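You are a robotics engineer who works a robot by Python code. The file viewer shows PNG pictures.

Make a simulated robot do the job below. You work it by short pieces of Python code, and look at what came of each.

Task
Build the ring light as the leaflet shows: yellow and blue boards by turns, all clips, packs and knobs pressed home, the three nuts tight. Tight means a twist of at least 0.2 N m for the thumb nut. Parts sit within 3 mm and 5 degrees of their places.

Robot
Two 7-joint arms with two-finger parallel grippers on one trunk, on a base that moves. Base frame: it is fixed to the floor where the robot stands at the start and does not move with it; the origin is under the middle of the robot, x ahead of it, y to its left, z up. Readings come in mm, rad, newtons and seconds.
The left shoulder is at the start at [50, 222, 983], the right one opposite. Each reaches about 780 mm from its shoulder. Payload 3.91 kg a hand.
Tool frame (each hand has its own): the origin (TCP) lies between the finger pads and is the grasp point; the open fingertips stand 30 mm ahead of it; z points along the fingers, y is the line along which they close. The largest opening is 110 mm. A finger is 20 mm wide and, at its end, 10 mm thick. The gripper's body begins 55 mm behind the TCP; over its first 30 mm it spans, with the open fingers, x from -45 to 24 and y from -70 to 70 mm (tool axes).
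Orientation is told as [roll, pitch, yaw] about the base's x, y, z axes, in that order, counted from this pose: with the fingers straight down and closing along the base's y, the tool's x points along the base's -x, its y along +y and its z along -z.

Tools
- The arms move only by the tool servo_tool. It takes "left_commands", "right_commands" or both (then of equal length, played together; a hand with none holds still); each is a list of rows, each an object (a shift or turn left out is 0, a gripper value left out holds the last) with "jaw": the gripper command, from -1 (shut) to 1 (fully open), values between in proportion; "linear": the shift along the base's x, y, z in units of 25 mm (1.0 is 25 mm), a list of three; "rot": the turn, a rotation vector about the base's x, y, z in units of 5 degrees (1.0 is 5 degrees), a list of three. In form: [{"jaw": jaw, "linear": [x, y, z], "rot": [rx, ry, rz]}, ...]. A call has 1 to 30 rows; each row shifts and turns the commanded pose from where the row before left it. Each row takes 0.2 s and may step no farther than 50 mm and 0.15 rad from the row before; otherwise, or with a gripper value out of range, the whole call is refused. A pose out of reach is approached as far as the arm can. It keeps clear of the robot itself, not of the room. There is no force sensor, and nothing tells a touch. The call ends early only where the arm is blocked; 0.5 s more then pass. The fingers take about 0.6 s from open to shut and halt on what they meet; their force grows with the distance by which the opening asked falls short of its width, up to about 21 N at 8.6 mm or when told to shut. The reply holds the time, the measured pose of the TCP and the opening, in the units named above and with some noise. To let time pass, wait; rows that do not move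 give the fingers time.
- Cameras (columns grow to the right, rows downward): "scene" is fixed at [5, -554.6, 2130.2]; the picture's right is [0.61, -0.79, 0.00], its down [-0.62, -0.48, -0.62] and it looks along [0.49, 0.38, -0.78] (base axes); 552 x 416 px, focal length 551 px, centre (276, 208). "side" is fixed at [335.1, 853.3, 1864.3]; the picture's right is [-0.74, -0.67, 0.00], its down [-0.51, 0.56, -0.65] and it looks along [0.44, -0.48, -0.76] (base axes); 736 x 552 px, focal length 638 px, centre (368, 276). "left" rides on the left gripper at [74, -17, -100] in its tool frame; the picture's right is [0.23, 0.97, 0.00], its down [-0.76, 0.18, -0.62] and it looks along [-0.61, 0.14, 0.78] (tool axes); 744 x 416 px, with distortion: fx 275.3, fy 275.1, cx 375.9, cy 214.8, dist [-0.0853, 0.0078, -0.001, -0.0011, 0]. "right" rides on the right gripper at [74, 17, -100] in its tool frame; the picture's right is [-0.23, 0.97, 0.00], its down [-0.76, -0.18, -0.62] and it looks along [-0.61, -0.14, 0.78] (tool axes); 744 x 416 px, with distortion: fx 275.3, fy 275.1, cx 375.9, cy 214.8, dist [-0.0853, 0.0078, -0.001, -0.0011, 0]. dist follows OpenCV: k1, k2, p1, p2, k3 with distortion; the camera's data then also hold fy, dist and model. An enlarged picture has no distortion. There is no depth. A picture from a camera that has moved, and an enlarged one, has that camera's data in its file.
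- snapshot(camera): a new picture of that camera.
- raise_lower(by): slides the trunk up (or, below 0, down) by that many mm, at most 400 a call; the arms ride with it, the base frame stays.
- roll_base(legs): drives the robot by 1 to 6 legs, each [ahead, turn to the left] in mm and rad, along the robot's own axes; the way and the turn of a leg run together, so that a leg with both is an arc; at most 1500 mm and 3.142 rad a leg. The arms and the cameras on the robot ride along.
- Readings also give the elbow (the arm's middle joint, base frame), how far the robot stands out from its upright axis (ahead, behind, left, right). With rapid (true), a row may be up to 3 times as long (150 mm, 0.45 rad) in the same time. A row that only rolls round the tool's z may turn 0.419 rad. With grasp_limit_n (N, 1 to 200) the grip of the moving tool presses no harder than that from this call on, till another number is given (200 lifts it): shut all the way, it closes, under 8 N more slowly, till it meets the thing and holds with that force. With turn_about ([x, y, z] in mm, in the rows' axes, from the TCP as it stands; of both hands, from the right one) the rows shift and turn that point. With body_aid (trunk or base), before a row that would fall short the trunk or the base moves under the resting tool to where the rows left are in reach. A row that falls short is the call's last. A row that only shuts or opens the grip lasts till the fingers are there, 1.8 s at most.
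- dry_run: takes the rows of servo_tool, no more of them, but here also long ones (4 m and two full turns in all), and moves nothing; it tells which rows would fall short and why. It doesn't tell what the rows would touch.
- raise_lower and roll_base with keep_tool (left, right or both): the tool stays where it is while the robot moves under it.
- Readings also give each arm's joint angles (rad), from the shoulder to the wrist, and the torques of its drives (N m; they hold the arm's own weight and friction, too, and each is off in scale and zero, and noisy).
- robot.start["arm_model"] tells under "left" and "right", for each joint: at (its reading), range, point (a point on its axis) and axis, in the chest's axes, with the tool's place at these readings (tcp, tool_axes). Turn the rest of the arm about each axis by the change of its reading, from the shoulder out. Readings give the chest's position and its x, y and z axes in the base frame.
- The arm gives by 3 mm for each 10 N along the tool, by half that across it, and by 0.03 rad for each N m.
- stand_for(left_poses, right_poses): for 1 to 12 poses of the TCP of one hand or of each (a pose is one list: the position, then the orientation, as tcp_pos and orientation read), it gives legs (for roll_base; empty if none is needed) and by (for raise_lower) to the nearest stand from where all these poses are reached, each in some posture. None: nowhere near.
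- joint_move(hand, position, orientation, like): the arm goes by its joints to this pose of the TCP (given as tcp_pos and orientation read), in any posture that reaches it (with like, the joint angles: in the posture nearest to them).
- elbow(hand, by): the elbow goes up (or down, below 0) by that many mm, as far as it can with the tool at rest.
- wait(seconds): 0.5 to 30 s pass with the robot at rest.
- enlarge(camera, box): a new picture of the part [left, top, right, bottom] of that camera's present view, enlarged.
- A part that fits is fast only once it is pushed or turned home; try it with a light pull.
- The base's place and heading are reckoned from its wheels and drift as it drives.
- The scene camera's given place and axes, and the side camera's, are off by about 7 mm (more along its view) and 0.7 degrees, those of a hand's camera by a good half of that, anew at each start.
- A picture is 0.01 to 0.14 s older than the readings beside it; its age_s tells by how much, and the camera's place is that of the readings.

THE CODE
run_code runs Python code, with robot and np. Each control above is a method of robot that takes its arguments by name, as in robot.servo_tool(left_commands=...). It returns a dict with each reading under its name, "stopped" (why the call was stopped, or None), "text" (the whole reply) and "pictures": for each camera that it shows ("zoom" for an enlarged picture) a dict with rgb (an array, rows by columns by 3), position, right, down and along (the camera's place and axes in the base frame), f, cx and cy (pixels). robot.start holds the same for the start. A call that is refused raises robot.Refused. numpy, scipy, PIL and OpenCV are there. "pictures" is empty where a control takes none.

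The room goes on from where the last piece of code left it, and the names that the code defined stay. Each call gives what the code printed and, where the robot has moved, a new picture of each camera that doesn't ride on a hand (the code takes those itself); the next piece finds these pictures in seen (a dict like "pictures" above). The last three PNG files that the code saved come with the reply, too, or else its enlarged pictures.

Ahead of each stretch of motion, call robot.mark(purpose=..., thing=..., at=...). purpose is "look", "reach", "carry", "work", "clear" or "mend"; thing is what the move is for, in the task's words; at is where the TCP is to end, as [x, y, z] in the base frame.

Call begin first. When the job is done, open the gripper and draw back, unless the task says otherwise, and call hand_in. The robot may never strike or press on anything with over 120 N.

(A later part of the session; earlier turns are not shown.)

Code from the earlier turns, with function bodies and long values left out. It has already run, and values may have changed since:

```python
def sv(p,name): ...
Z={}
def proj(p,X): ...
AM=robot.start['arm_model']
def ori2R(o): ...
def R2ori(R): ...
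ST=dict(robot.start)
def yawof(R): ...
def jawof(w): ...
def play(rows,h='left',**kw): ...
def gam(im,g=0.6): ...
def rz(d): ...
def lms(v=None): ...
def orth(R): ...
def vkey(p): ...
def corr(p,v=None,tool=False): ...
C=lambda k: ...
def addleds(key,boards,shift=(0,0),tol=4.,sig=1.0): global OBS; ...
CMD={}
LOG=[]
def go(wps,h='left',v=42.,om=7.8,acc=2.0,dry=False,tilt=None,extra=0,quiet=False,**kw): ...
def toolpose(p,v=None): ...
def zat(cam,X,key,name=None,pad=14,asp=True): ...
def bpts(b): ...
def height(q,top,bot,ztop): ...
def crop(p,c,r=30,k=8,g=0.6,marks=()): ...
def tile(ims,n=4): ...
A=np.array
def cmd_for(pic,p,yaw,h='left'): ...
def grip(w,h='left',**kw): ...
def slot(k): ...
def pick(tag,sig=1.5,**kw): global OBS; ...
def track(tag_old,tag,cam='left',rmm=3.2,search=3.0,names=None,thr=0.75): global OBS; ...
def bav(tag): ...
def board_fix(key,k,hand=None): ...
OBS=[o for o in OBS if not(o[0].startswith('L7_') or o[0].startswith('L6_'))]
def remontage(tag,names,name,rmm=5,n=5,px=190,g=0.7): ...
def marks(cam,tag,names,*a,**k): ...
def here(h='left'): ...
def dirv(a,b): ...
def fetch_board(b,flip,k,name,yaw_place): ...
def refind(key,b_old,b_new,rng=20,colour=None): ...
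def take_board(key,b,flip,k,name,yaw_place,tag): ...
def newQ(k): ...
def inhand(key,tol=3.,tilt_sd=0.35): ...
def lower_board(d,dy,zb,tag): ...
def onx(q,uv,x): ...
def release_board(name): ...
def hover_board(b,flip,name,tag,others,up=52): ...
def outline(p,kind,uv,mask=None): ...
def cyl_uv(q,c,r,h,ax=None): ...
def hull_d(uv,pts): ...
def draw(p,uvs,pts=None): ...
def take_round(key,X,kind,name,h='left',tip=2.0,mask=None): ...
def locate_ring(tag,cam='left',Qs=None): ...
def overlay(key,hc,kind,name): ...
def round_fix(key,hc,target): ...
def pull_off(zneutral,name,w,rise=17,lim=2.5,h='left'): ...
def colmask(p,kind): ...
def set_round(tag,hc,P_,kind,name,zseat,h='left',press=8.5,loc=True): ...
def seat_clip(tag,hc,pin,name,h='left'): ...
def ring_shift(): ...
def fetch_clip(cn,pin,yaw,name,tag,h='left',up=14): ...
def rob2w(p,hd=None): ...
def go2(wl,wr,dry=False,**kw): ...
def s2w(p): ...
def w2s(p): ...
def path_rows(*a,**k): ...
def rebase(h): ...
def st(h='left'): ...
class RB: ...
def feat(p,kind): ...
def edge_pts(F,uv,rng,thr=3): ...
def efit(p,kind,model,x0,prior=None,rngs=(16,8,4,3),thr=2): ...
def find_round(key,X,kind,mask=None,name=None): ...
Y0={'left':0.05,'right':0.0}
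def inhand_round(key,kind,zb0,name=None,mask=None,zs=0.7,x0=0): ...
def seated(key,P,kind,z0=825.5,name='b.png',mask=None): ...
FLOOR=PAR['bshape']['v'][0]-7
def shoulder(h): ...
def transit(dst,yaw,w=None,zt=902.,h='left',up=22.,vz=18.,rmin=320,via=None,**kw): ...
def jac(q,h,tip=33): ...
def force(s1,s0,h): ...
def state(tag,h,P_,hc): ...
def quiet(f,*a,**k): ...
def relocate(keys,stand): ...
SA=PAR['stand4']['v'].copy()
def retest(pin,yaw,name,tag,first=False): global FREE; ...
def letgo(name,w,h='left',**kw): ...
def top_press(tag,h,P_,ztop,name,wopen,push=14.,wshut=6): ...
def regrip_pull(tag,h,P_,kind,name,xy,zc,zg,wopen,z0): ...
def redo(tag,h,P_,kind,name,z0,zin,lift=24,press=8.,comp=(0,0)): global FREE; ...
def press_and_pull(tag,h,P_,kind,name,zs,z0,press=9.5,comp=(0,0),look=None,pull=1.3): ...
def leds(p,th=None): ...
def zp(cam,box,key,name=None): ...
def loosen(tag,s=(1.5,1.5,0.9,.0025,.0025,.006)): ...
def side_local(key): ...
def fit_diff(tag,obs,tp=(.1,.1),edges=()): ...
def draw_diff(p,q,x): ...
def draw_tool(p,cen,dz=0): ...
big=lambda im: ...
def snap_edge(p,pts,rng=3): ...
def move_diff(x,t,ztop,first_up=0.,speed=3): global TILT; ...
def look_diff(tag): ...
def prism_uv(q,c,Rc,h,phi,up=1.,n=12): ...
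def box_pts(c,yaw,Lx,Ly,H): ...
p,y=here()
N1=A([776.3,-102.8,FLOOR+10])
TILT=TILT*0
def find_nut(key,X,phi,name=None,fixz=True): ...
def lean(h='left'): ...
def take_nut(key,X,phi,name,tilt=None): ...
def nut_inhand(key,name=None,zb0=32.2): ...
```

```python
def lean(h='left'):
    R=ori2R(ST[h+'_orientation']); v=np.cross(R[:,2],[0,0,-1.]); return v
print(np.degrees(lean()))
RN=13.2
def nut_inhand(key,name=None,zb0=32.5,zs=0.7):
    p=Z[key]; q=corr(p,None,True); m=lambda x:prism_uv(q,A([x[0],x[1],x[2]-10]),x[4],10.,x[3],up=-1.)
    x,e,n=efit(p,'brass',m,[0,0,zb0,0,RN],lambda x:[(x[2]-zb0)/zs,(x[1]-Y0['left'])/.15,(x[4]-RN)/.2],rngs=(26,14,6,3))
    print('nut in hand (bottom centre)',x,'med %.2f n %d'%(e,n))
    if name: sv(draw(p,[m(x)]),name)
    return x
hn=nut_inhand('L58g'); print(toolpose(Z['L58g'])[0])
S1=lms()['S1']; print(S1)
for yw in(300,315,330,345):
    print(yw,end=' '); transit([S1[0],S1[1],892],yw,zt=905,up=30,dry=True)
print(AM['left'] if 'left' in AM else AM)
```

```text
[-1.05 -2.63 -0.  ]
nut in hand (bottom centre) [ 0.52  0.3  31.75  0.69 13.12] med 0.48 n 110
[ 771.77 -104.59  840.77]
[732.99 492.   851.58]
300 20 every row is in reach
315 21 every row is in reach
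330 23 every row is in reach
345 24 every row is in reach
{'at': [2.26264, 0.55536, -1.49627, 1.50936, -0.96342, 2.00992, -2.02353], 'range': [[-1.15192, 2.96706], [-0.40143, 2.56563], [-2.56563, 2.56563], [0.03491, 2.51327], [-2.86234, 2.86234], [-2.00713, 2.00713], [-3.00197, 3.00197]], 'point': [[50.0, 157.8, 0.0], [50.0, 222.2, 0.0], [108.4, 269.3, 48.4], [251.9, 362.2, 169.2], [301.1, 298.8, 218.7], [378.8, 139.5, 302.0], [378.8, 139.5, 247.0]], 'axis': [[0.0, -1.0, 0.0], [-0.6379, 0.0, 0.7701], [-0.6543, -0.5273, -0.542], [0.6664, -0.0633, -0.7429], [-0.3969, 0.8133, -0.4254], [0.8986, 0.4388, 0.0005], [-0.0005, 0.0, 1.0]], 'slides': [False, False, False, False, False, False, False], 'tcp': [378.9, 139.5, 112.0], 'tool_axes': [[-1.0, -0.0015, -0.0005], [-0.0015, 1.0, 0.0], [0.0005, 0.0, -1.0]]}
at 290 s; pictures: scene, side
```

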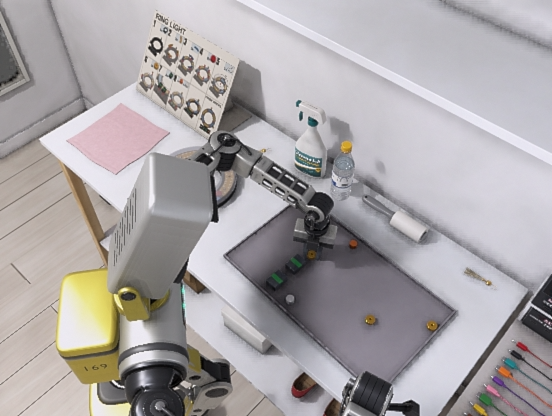

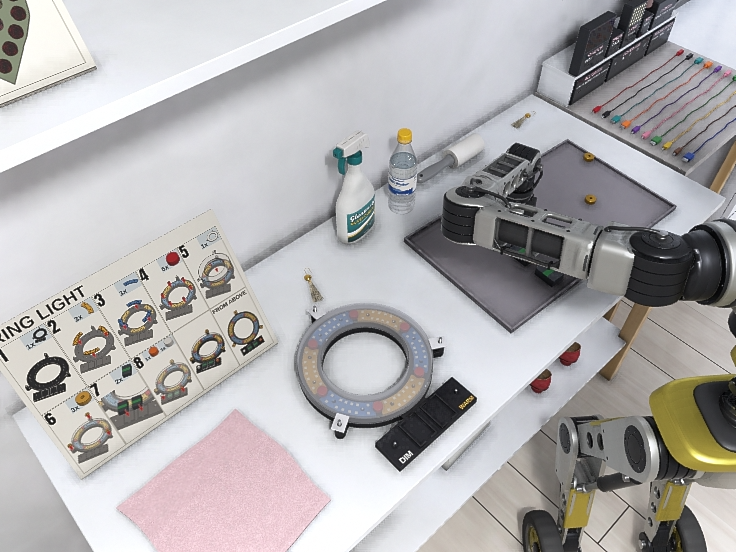

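```python
def go(wps,h='left',v=42.,om=7.8,acc=2.0,dry=False,tilt=None,extra=0,quiet=False,**kw):
    c=CMD[h]; usew=any(w[2] is not None for w in wps)
    rows,Q=path_rows(c['p'],c['yaw'],wps,w0=c['w'] if usew else None,v=v,om=om,acc=acc)
    if tilt is not None:
        yy=0.
        for r in rows:
            dz=r['rot'][2]*5; tl=rz(yy+dz/2)@A(tilt); yy+=dz
            r['rot']=[float(a+np.degrees(b)/5/len(rows)) for a,b in zip(r['rot'],[tl[0],tl[1],0])]
    rows+= [{'linear':[0,0,0]}]*extra
    if dry or len(rows)>8:
        rr=rows
        while len(rr)>30:
            rr=[{'linear':list(np.sum([x.get('linear',[0,0,0]) for x in rr[i:i+2]],0).astype(float)),'rot':list(np.sum([x.get('rot',[0,0,0]) for x in rr[i:i+2]],0).astype(float))} for i in range(0,len(rr),2)]
        t=robot.dry_run(**{h+'_commands':rr})['text']
        if dry: print(len(rows),t); return
        if 'every row' not in t: print(t); raise RuntimeError('not in reach')
    r=play(rows,h,**kw)
    c['p']=Q[-1,:3].copy(); c['yaw']=Q[-1,3]
    if usew: c['w']=Q[-1,4]
    if r['stopped'] or 'short' in r['text']: print(r['text']); raise RuntimeError('stopped')
    LOG.append((h,c['p'].copy(),c['yaw'],dict(ST)))
    if not quiet: st(h)
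    return r
# commanded lean: mean of the last two readings (nut on the tray bends the wrist a little)
o=ST['left_orientation']; Rm=ori2R([np.radians(-1.8),np.radians(-1.9),o[2]]); tl=np.cross(Rm[:,2],[0,0,-1.]); print(np.degrees(tl))
robot.mark(purpose='carry',thing='first thumb nut',at=[S1[0],S1[1],884.])
transit([S1[0],S1[1],919],340,zt=920,up=34,tilt=tl)
DIFF=True
locate_ring('L59'); loosen('L59'); zp('left',[315,85,455,205],'L59a','a.png'); sv(Z['L59']['rgb'],'b.png')
hn=nut_inhand('L59a'); print(toolpose(Z['L59'])[0], proj(C('L59a'),lms()['S1']))
```

```text
[-0.9  -2.46 -0.  ]
t295 cmd [732.99 492.   919.6 ] 340.00 err [-0.83  1.16  0.1 ] tilt [-0.23 -0.06] dyaw -0.00 w 24.0 
   q [ 1.43  2.32 -1.78  1.39 -1.41  1.28  2.6 ] tq [-5.27  1.78  5.49 -0.17  0.04  0.04  0.01] elb [468.3, 419.1, 1187.6]
L59q1 0 found 0 matched; mean offset None
L59q2 6 found 5 matched; mean offset [ 0.57 -1.91]
L59q3 4 found 4 matched; mean offset [ 0.71 -2.35]
L59q4 3 found 2 matched; mean offset [ 1.7  -2.98]
L59q5 1 found 1 matched; mean offset [ 2.01 -2.64]
view corr [-0.13  1.59 -0.6 ] [ 0.12 -0.01 -0.26]
view corr [-0.01  1.69 -0.59] [ 0.1   0.01 -0.29]
nut in hand (bottom centre) [ 0.53  0.29 31.78  1.07 13.1 ] med 0.51 n 114
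[733.3  495.06 920.07] [[349.   183.04]]
at 295 s; pictures: scene, side, a.png, b.png
```

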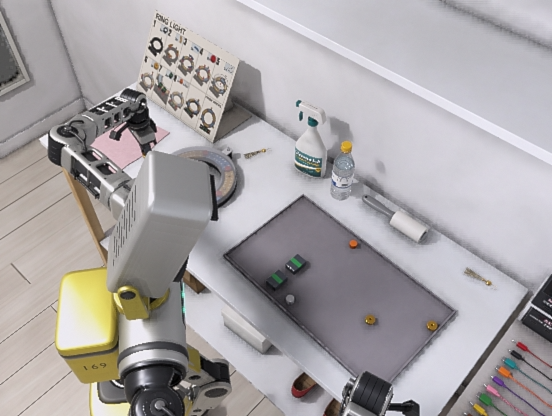

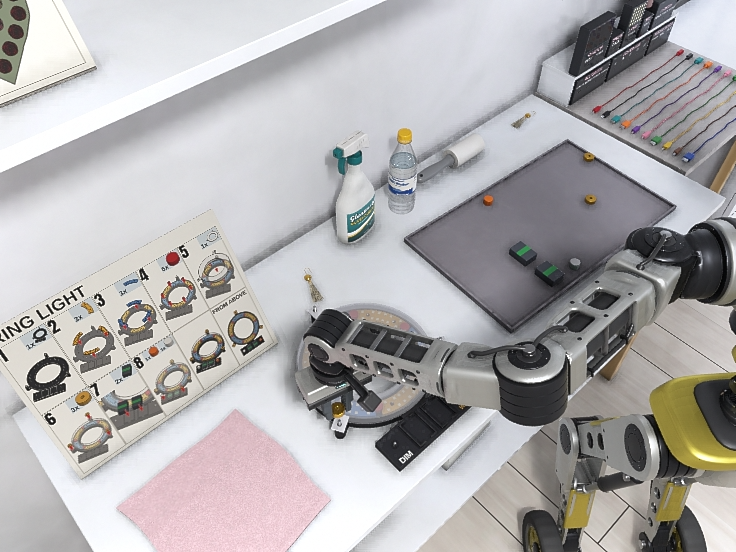

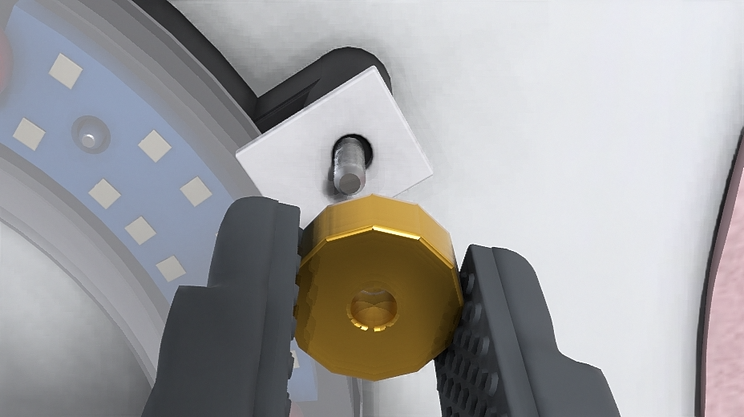

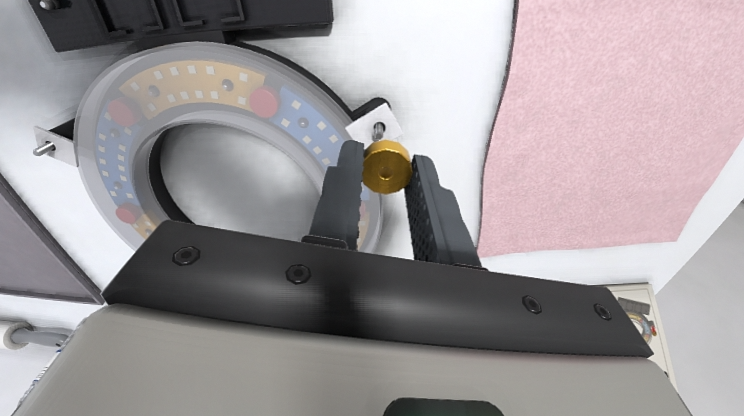

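```python
def nut_at(tag,hn,Sn):
    t,R=toolpose(Z[tag]); X=t+R@hn[:3]; d=lms()[Sn]-X; print(tag,'tool',t,'nut bottom',X,'to stud tip',d,'tilt',np.degrees(R2ori(R)[:2])); return t,R,d
def lookn(tag,name=None):
    quiet(locate_ring,tag); quiet(loosen,tag); zp('left',[315,85,455,205],tag+'a',name)
t,R,d=nut_at('L59',hn,'S1'); p,y=here()
off=(rz(14)@R-R)@hn[:3]
tgt=p+d-off+[0,0,3]
go([([tgt[0],tgt[1],tgt[2]+12],y+12,None,8),(tgt,y+14,None,5)],acc=1,extra=1)
lookn('L60','a.png'); nut_at('L60',hn,'S1')
zp('side',[305,395,375,447],'side60','b.png'); FREE=dict(ST)
```

```text
L59 tool [733.3  495.06 920.07] nut bottom [732.91 495.42 888.29] to stud tip [  0.08  -3.42 -36.71] tilt [-0.17 -0.08]
t297 cmd [733.14 488.68 885.89] 354.00 err [-0.27  1.48  1.91] tilt [-0.17 -0.06] dyaw -0.25 w 24.0 
   q [ 1.45  2.29 -1.89  1.38 -1.4   1.19  2.85] tq [-5.15  0.86  4.89 -0.8   0.   -0.04 -0.01] elb [472.7, 420.4, 1180.6]
L60 tool [732.98 491.07 887.59] nut bottom [732.47 491.33 855.81] to stud tip [ 0.51  0.67 -4.23] tilt [-0.17 -0.01]
at 297 s; pictures: scene, side, a.png, b.png
```

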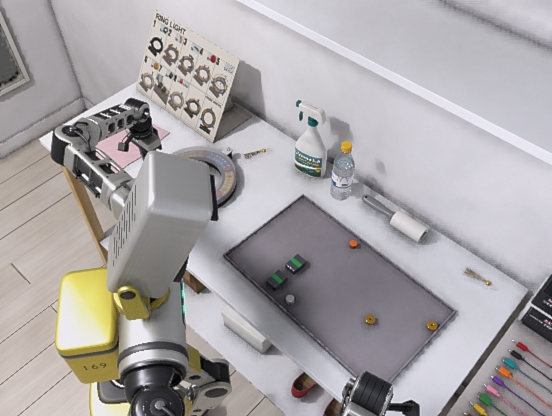

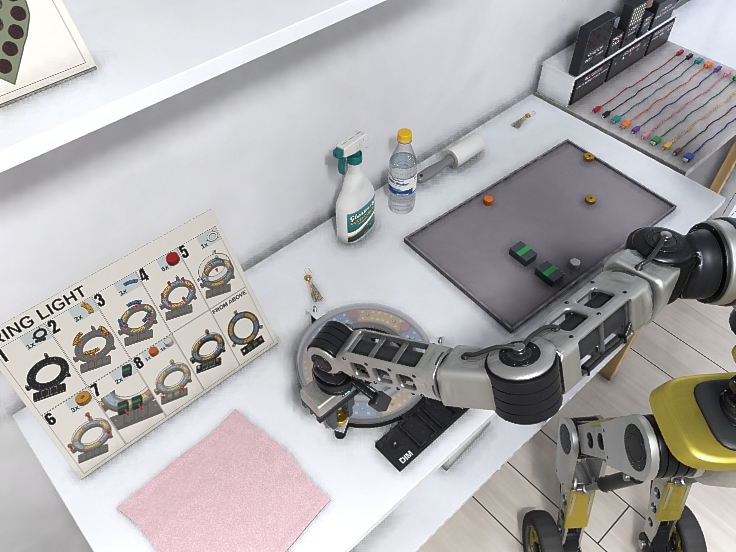

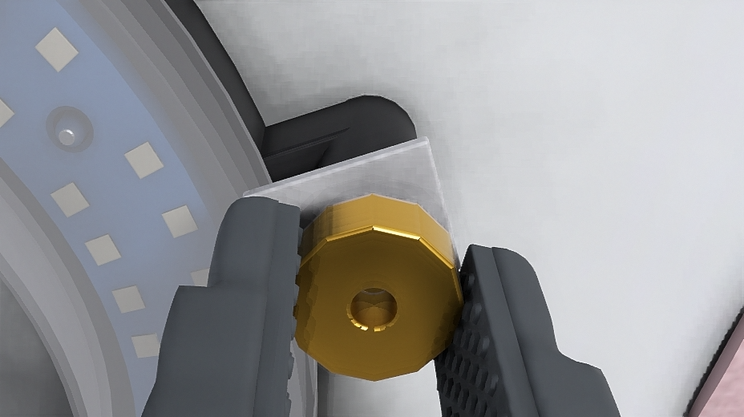

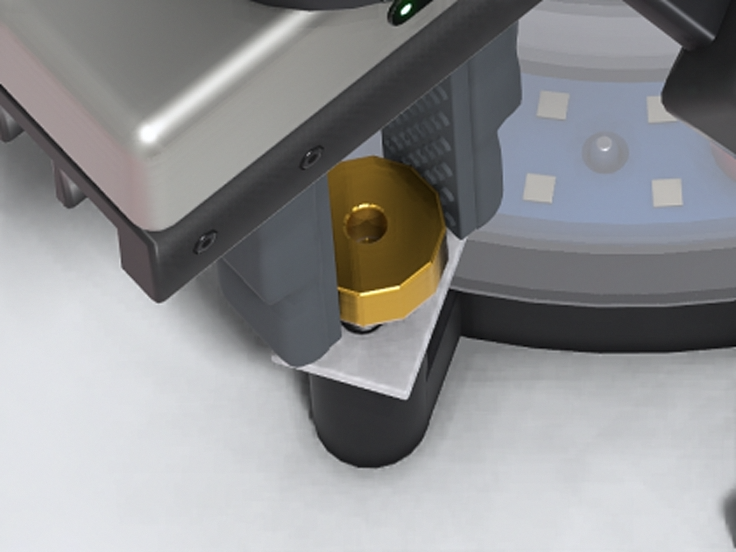

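```python
p,y=here()
go([(p+[0.5,0.6,-2],y,None,2),(p+[0.5,0.6,-6.5],y,None,2)],acc=1,extra=1)
lookn('L61','a.png'); nut_at('L61',hn,'S1'); print('F',force(ST,FREE,'left')); nut_inhand('L61a')
zp('side',[305,395,375,447],'side61','b.png')
```

```text
t298 cmd [733.64 489.28 879.39] 354.00 err [0.23 1.28 0.71] tilt [-0.06 -0.06] dyaw -0.25 w 23.4 
   q [ 1.46  2.28 -1.92  1.37 -1.4   1.17  2.85] tq [-4.88  1.06  4.97  0.26  0.27  0.12  0.03] elb [477.8, 422.1, 1181.4]
L61 tool [734.47 491.22 880.78] nut bottom [733.97 491.6  849.01] to stud tip [-0.98  0.4   2.58] tilt [0.03 0.02]
F [-0.52 -1.5   0.64]
nut in hand (bottom centre) [ 0.17  0.28 31.84 10.02 13.11] med 0.45 n 106
at 298 s; pictures: scene, side, a.png, b.png
```

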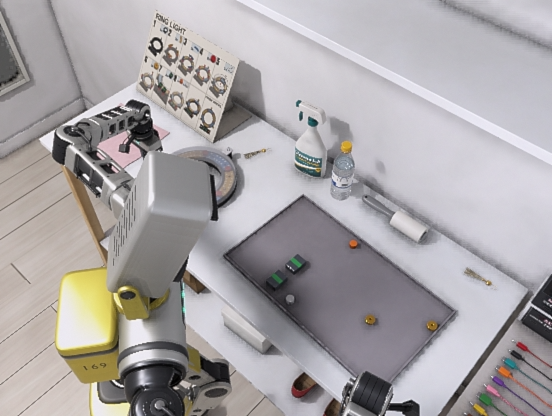

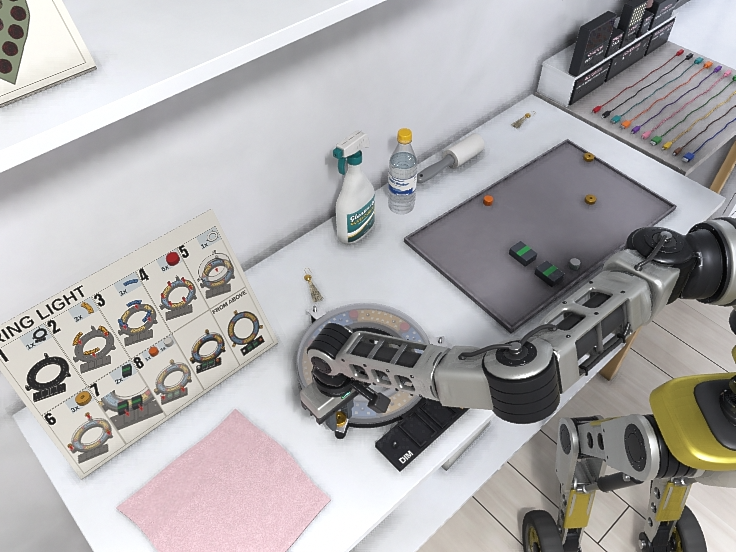

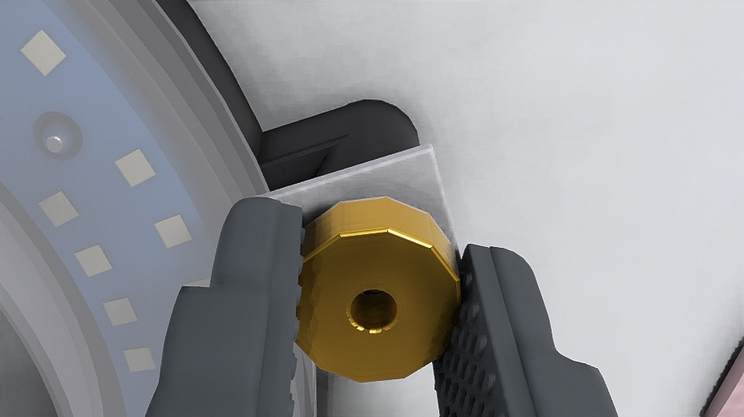

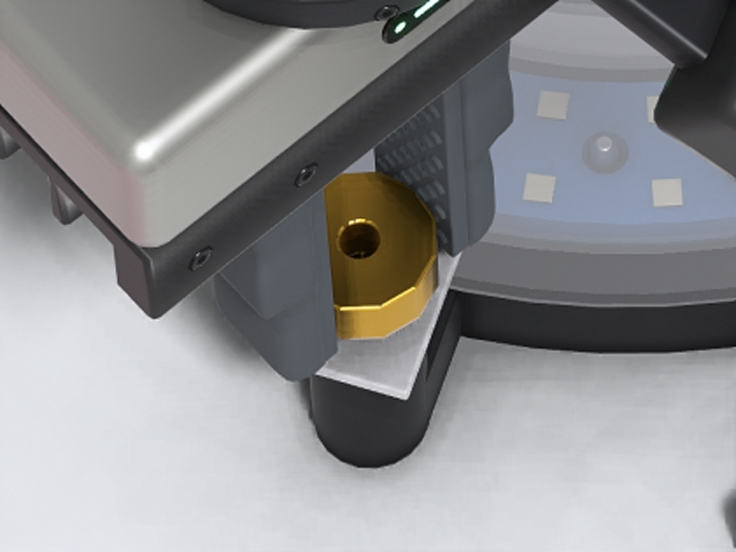

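```python
p,y=here()
go([(p+[-0.5,0.2,-2.5],y,None,1.5)],acc=1,extra=1)
lookn('L62','a.png'); hn=nut_inhand('L62a'); nut_at('L62',hn,'S1'); print('F',force(ST,FREE,'left'))
zp('side',[305,395,375,447],'side62','b.png')
```

```text
t299 cmd [733.14 489.48 876.89] 354.00 err [0.13 1.08 0.51] tilt [ 0.   -0.06] dyaw -0.25 w 23.4 
   q [ 1.46  2.28 -1.93  1.37 -1.4   1.16  2.84] tq [-5.62  1.45  4.29  0.48  0.3   0.37  0.07] elb [476.9, 417.8, 1178.2]
nut in hand (bottom centre) [ 0.17  0.29 31.81  9.88 13.1 ] med 0.46 n 106
L62 tool [734.09 491.56 878.  ] nut bottom [733.97 491.83 846.19] to stud tip [-0.98  0.17  5.4 ] tilt [-0.06 -0.02]
F [-1.7  -1.81 -0.28]
at 299 s; pictures: scene, side, a.png, b.png
```

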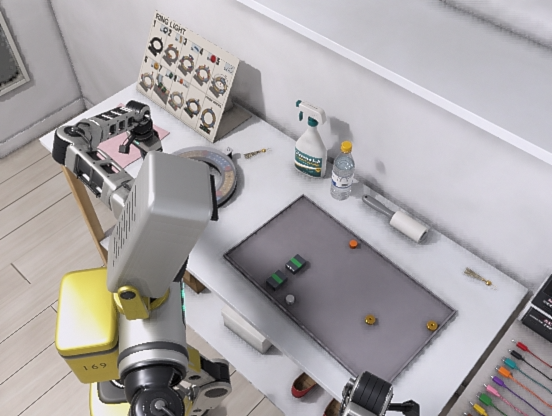

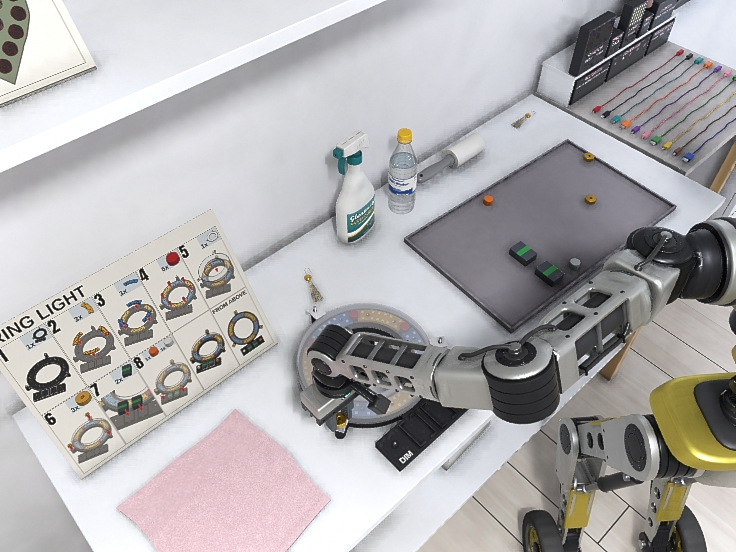

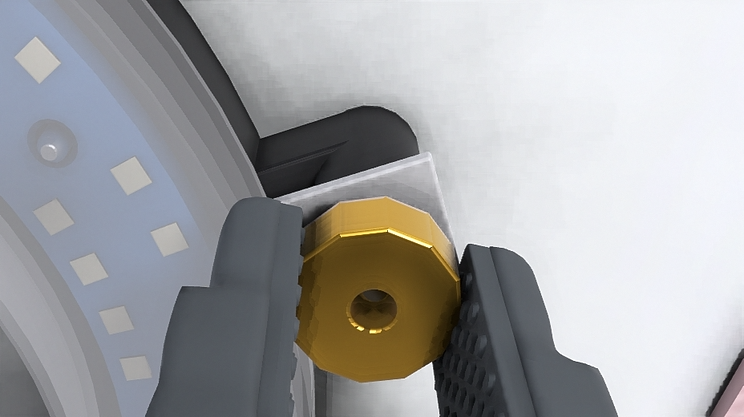

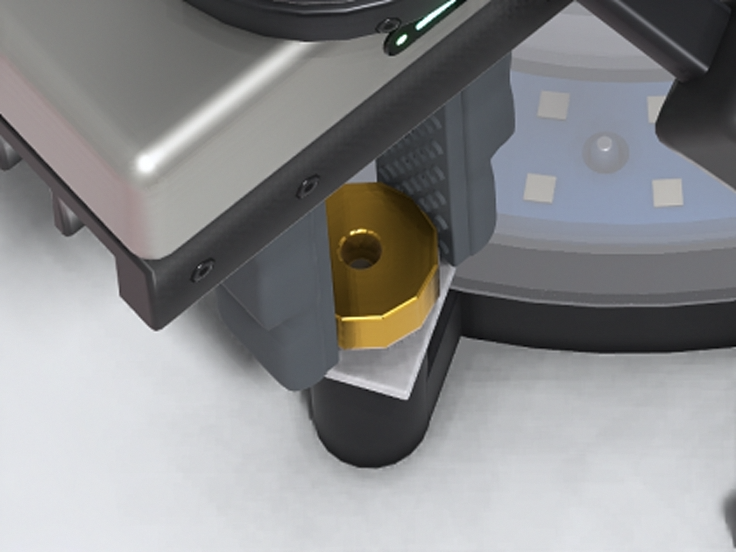

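```python
p,y=here()
go([(p+[-0.3,0.3,-5.5],y,None,2)],acc=1,extra=1)
lookn('L63','a.png'); hn=nut_inhand('L63a'); nut_at('L63',hn,'S1'); print('F',force(ST,FREE,'left'))
zp('side',[305,395,375,447],'side63','b.png')
```

```text
t300 cmd [732.84 489.78 871.39] 354.00 err [-0.67 -0.72  4.21] tilt [-0.23 -0.11] dyaw -0.14 w 23.4 
   q [ 1.47  2.28 -1.93  1.36 -1.4   1.16  2.84] tq [-5.67  1.06  2.4  -0.22 -0.16  0.18  0.01] elb [480.4, 417.4, 1180.5]
nut in hand (bottom centre) [ 0.18  0.29 31.79  9.47 13.13] med 0.41 n 104
L63 tool [734.13 491.93 876.61] nut bottom [734.02 492.16 844.82] to stud tip [-1.03 -0.16  6.76] tilt [-0.13 -0.08]
F [-1.16  0.49 -7.74]
at 300 s; pictures: scene, side, a.png, b.png
```

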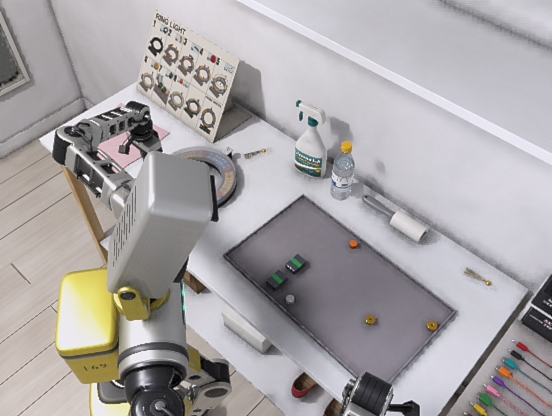

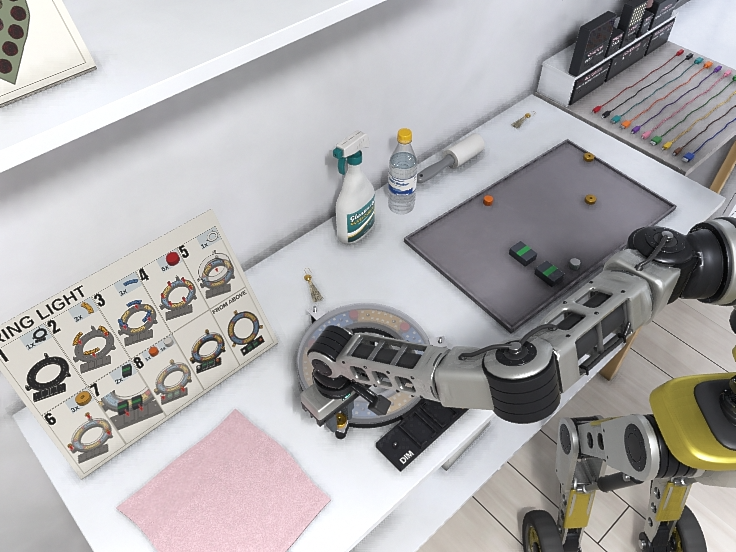

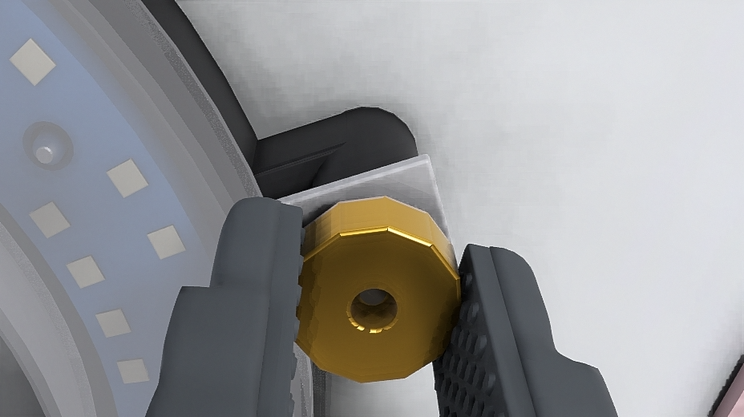

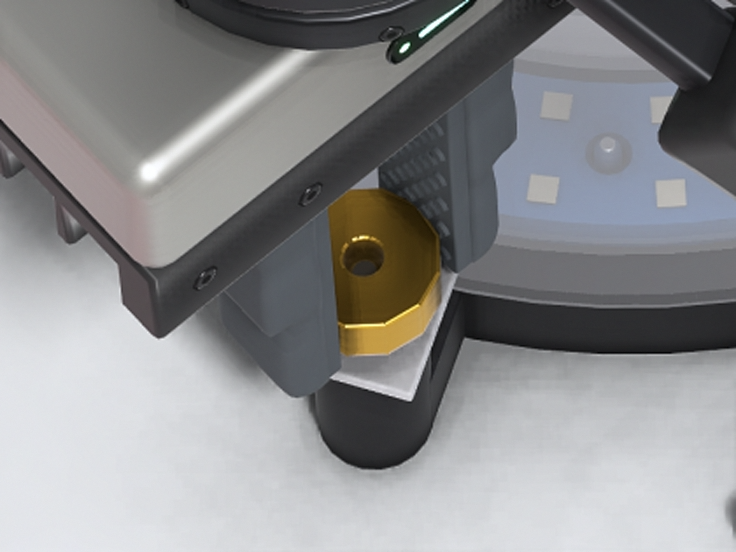

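```python
def roll(deg,step=22.,h='left',pre=(),post=(),ease=True,**kw):
    """turn about the tool's own (vertical) axis; deg<0 is clockwise from above"""
    n=int(np.ceil(abs(deg)/step+(1 if ease else 0))); w=np.ones(n)
    if ease and n>2: w[0]=w[-1]=0.5
    rows=list(pre)+[{'rot':[0.,0.,float(deg*x/w.sum()/5)]} for x in w]+list(post)
    r=play(rows,h,**kw); CMD[h]['yaw']+=deg
    if r['stopped'] or 'short' in r['text']: print(r['text']); raise RuntimeError('stopped')
    LOG.append((h,CMD[h]['p'].copy(),CMD[h]['yaw'],dict(ST))); return r
p,y=here(); robot.mark(purpose='work',thing='first thumb nut',at=[p[0],p[1],871.])
roll(-120,step=15); st()
lookn('L64','a.png'); hn=nut_inhand('L64a'); nut_at('L64',hn,'S1'); print('F',force(ST,FREE,'left'))
zp('side',[305,395,375,447],'side64','b.png')
```

```text
t302 cmd [732.84 489.78 871.39] 234.00 err [-2.37 -0.92  5.51] tilt [-0.23 -0.23] dyaw -0.00 w 23.4 
   q [ 1.52  2.3  -1.91  1.37 -1.46  1.22  0.76] tq [-5.71  0.55  3.01 -0.59 -0.2  -0.39 -0.05] elb [472.2, 421.2, 1167.9]
nut in hand (bottom centre) [ 0.17  0.29 31.76  9.14 13.13] med 0.10 n 105
L64 tool [731.19 490.72 876.2 ] nut bottom [731.36 490.6  844.44] to stud tip [1.62 1.39 7.14] tilt [-0.15 -0.31]
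F [ 1.22  1.21 -8.07]
at 302 s; pictures: scene, side, a.png, b.png
```

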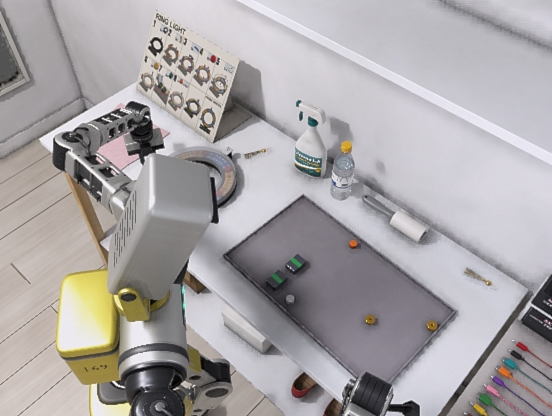

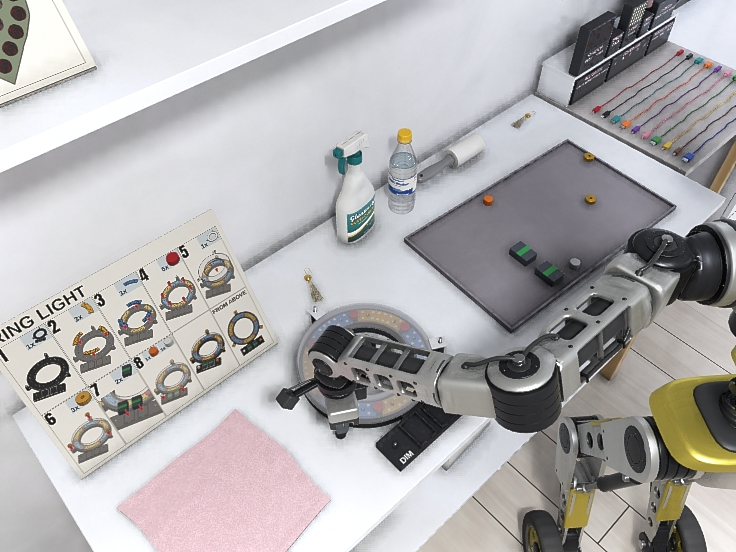

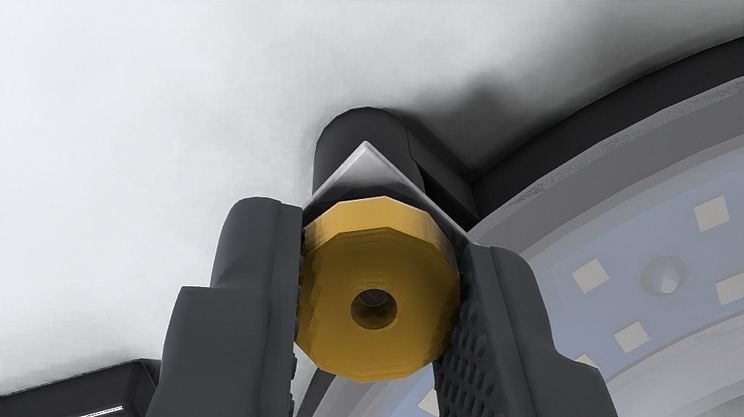

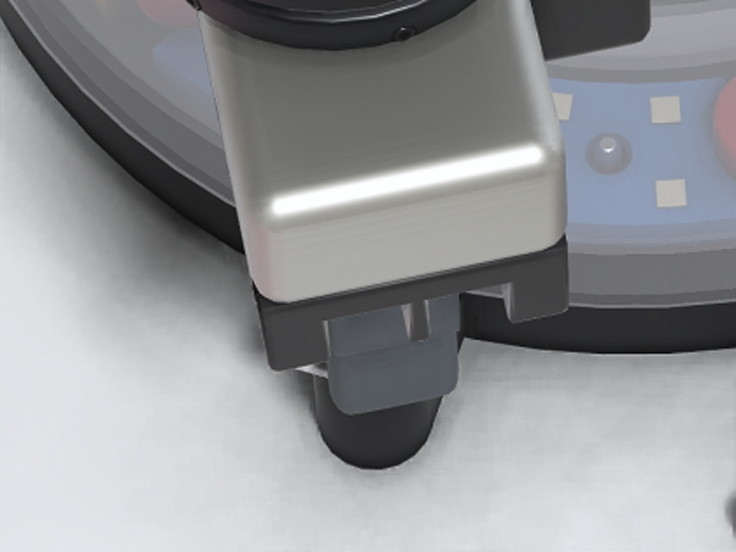

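```python
ims=[crop(Z[k],A([373,305]),40,4,0.45) for k in('L61a','L62a','L63a','L64a')]
zp('left',[375,150,397,168],'hole64'); im=gam(Z['hole64']['rgb'],0.45)
sv(tile(ims,4),'a.png'); sv(im,'b.png'); sv(Z['L64']['rgb'],'c.png'); print([ (o[0],o[1]) for o in OBS if o[0].startswith('L64')])
```

```text
[('L64q0', 'Q0.10'), ('L64q0', 'Q0.3'), ('L64q0', 'Q0.9'), ('L64q0', 'Q0.2'), ('L64q0', 'Q0.8'), ('L64q0', 'Q0.7')]
at 302 s; pictures: a.png, b.png, c.png
```

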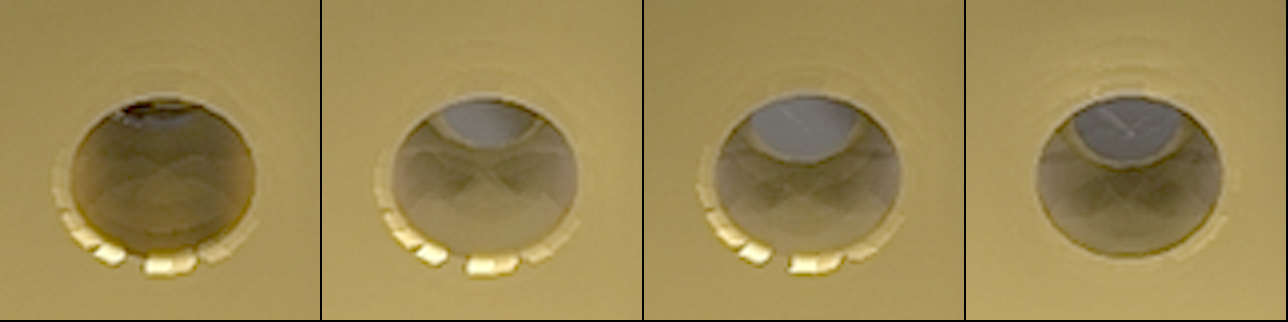

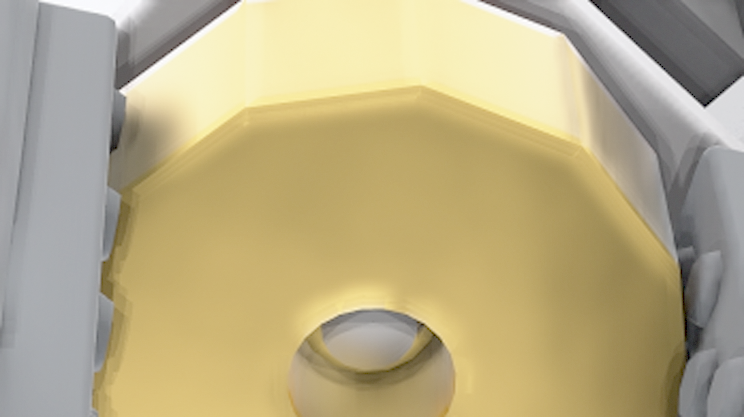

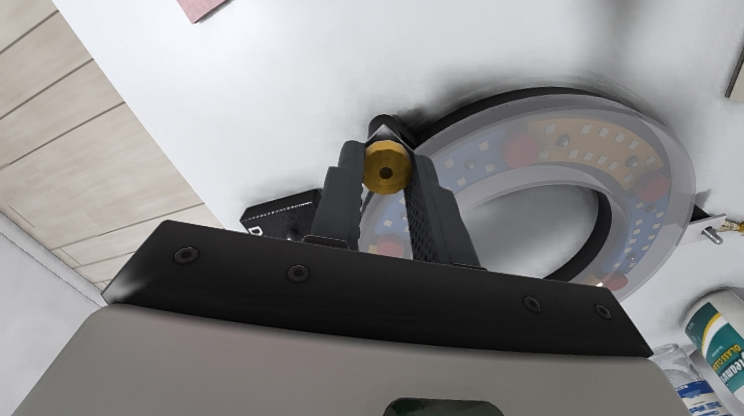

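```python
roll(-210,step=22); st()
lookn('L65'); hn=nut_inhand('L65a'); nut_at('L65',hn,'S1'); print('F',force(ST,FREE,'left'))
zp('side',[305,395,375,447],'side65','b.png')
sv(tile([crop(Z[k],A([373,305]),40,4,0.45) for k in('L62a','L63a','L64a','L65a')],4),'a.png'); sv(Z['L65a']['rgb'],'c.png')
```

```text
t305 cmd [732.84 489.78 871.39] 24.00 err [-0.08  1.58  4.71] tilt [-0.06 -0.34] dyaw 0.29 w 23.4 
   q [ 1.6   2.32 -1.9   1.37 -1.53  1.26 -2.9 ] tq [-4.53 -0.78  1.88  0.66  0.36  0.47 -0.01] elb [466.5, 421.3, 1148.4]
nut in hand (bottom centre) [ 0.09  0.31 31.71  8.37 13.12] med 0.40 n 102
L65 tool [734.08 492.44 875.29] nut bottom [734.06 492.75 843.58] to stud tip [-1.07 -0.75  8.  ] tilt [-0.03 -0.34]
F [-1.5  -2.43 -8.86]
at 305 s; pictures: scene, side, b.png, a.png, c.png
```

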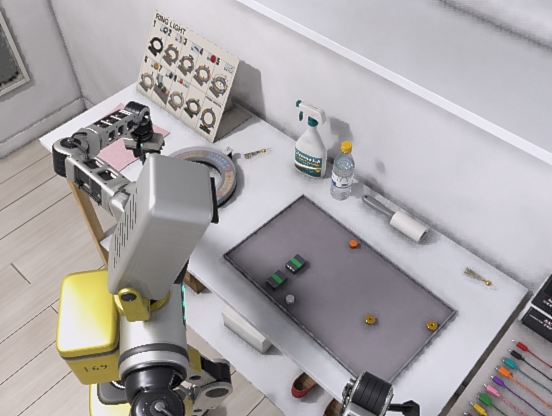

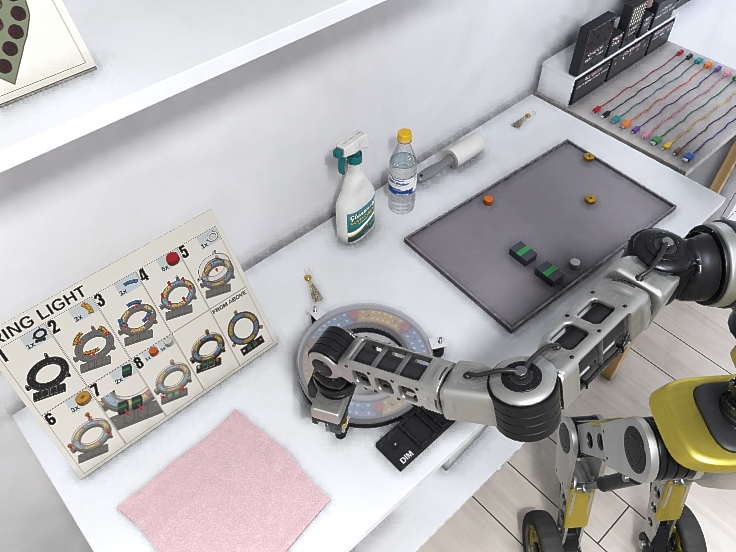

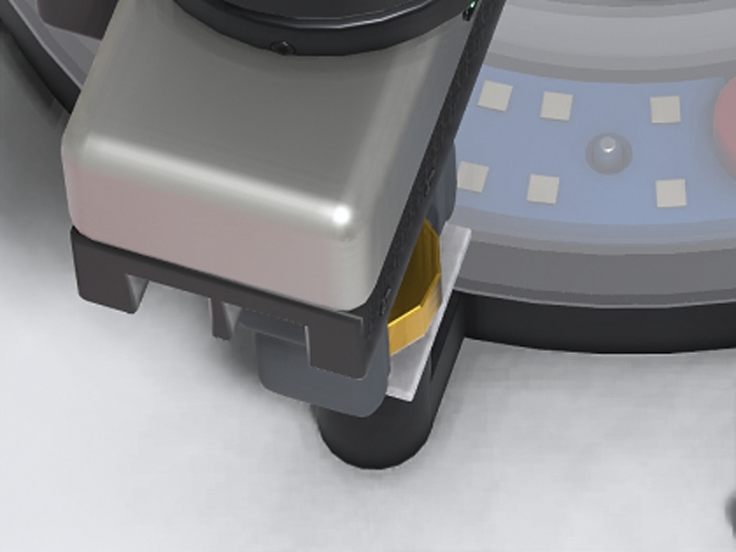

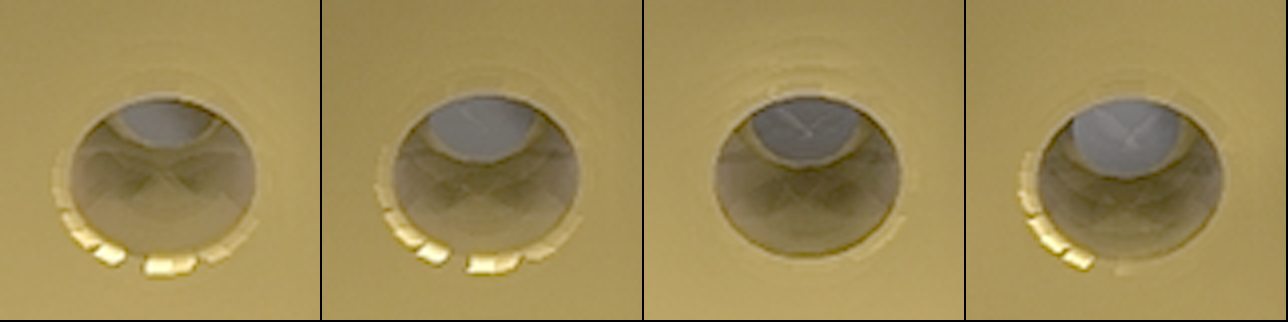

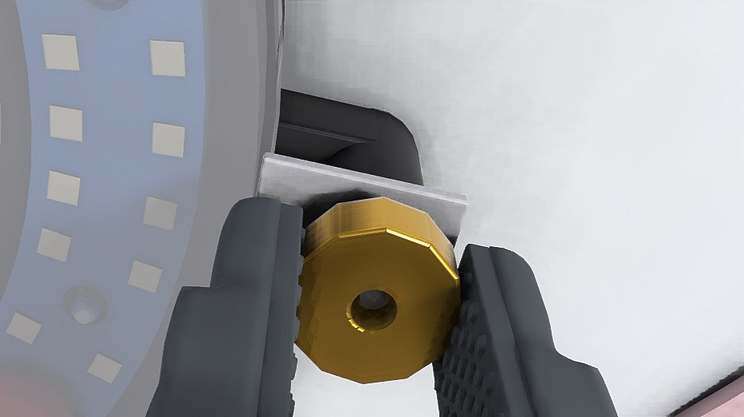

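```python
def stroke(back,fwd,wo=35.,dxyz=None,step=23.,name=None):
    """open, wind the wrist back, grip again, turn clockwise"""
    pre=[{'jaw':jawof(wo)}]
    if dxyz is not None:
        pre.append({'linear':[float(x) for x in rz(-SA[2])@A(dxyz)/25]}); CMD['left']['p']=CMD['left']['p']+dxyz
    roll(back,step,pre=pre,post=[{'jaw':-1.0}]); CMD['left']['w']=0; w=ST['left_grip_width']; s0=dict(ST)
    if fwd: roll(-fwd,step)
    print('stroke w',w,'->',ST['left_grip_width'],'q7',s0['left_joint angles'][6],ST['left_joint angles'][6],'tq7',ST['left_joint torques'][6],'chest z',ST['chest_position'][2] if 'chest_position' in ST else None,'err',s2w(ST['left_tcp_pos'])-CMD['left']['p'])
def checkn(tag,Sn):
    lookn(tag); hn=nut_inhand(tag+'a',zb0=ZB,zs=3); t,R,d=nut_at(tag,hn,Sn); print('F',force(ST,FREE,'left')); return hn
print([k for k in ST if 'chest' in k])
ZB=30
stroke(330,330); checkn('L66','S1'); zp('side',[305,395,375,447],'side66')
sv(tile([crop(Z[k],A([373,305]),60,2.67,0.45) for k in('L63a','L65a','L66a')],3),'a.png'); sv(Z['L66a']['rgb'],'c.png'); sv(Z['side66']['rgb'],'b.png')
```

```text
['chest position', 'chest axes']
stroke w 24.8 -> 23.4 q7 2.843 -2.906 tq7 0.09 chest z None err [-0.37  0.88 -0.29]
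nut in hand (bottom centre) [-1.98  0.18 27.29 -6.44 13.01] med 0.08 n 95
L66 tool [731.97 491.58 871.02] nut bottom [733.65 492.45 843.73] to stud tip [-0.66 -0.45  7.85] tilt [-0.15  0.2 ]
F [ 1.01 -0.76  3.57]
at 314 s; pictures: scene, side, a.png, c.png, b.png
```

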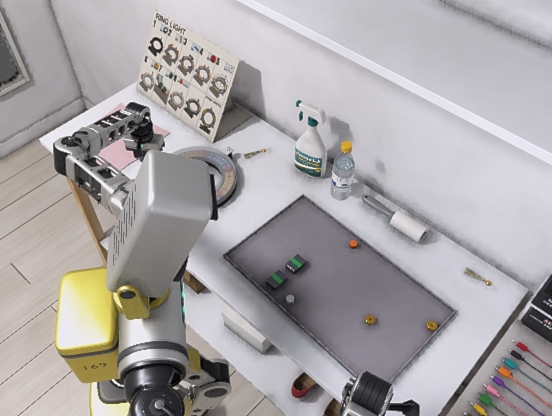

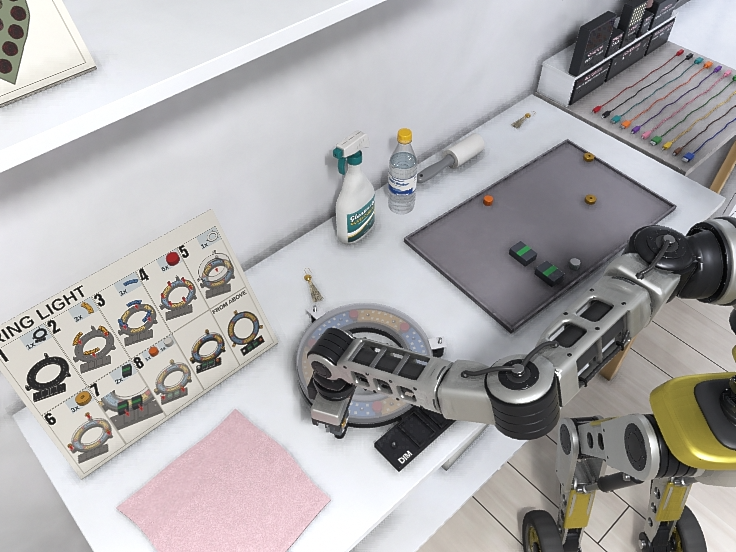

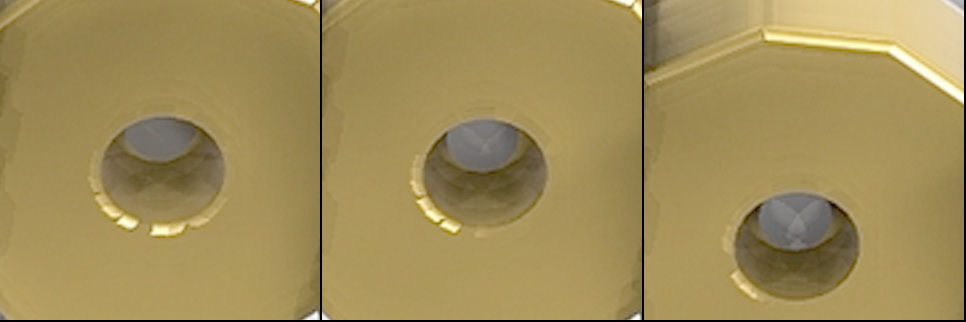

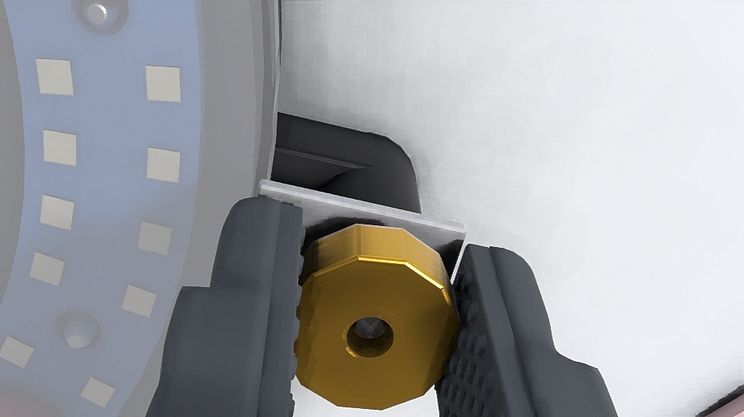

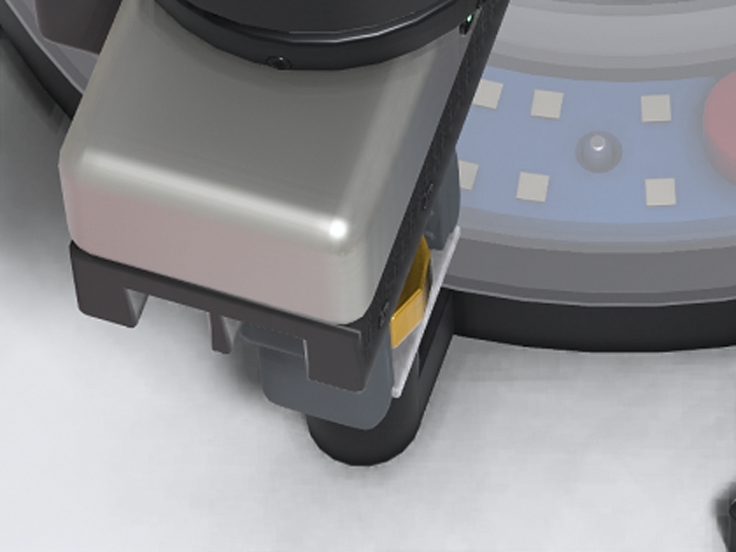

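```python
RN=13.12
def nut_inhand(key,name=None,zb0=30.,zs=4.,ysig=.15,x0=0.,ph0=0.,show=True):
    p=Z[key]; q=corr(p,None,True); m=lambda x:prism_uv(q,A([x[0],x[1],x[2]-10]),RN,10.,x[3],up=-1.); best=None
    for ph in(ph0,ph0+10,ph0+20):
        x,e,n=efit(p,'brass',m,[x0,0,zb0,ph],lambda x:[(x[2]-zb0)/zs,(x[1]-0.25)/ysig],rngs=(30,16,6,3,3))
        pts=edge_pts(feat(p,'brass'),m(x),3,2); sc=np.minimum(abs(hull_d(m(x),pts)-.5),2).mean()+2*(140-len(pts))/140
        if best is None or sc<best[0]: best=(sc,x,e,n)
    sc,x,e,n=best; x[3]=(x[3]+15)%30-15
    if show: print('nut in hand (bottom centre)',x,'med %.2f n %d'%(e,n))
    if name: sv(draw(p,[m(x)]),name)
    return x
for tg in('L62','L63','L64','L65','L66'):
    hn=nut_inhand(tg+'a',name='a.png'); nut_at(tg,hn,'S1')
zp('left',[372,150,402,190],'hole66'); sv(gam(Z['hole66']['rgb'],0.6),'b.png'); print(ST['chest position']); ring_shift()
```

```text
nut in hand (bottom centre) [ 0.17  0.34 31.82  9.55] med 0.46 n 105
L62 tool [734.09 491.56 878.  ] nut bottom [733.97 491.88 846.18] to stud tip [-0.98  0.11  5.4 ] tilt [-0.06 -0.02]
nut in hand (bottom centre) [ 0.22  0.32 31.71  9.28] med 0.07 n 102
L63 tool [734.13 491.93 876.61] nut bottom [733.98 492.2  844.9 ] to stud tip [-1.   -0.2   6.68] tilt [-0.13 -0.08]
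nut in hand (bottom centre) [ 0.24  0.32 31.64  9.25] med 0.05 n 102
L64 tool [731.19 490.72 876.2 ] nut bottom [731.43 490.64 844.56] to stud tip [1.56 1.36 7.02] tilt [-0.15 -0.31]
nut in hand (bottom centre) [ 0.13  0.35 31.65  8.29] med 0.42 n 101
L65 tool [734.08 492.44 875.29] nut bottom [734.   492.77 843.64] to stud tip [-1.01 -0.77  7.94] tilt [-0.03 -0.34]
nut in hand (bottom centre) [-2.47  0.33 28.14 -6.54] med 0.03 n 95
L66 tool [731.97 491.58 871.02] nut bottom [734.03 492.79 842.87] to stud tip [-1.04 -0.79  8.71] tilt [-0.15  0.2 ]
[249.1, 1.0, 1168.5]
ring shift mm [('DIM', 0.99, [0.2, -0.2])]
at 314 s; pictures: a.png, b.png
```

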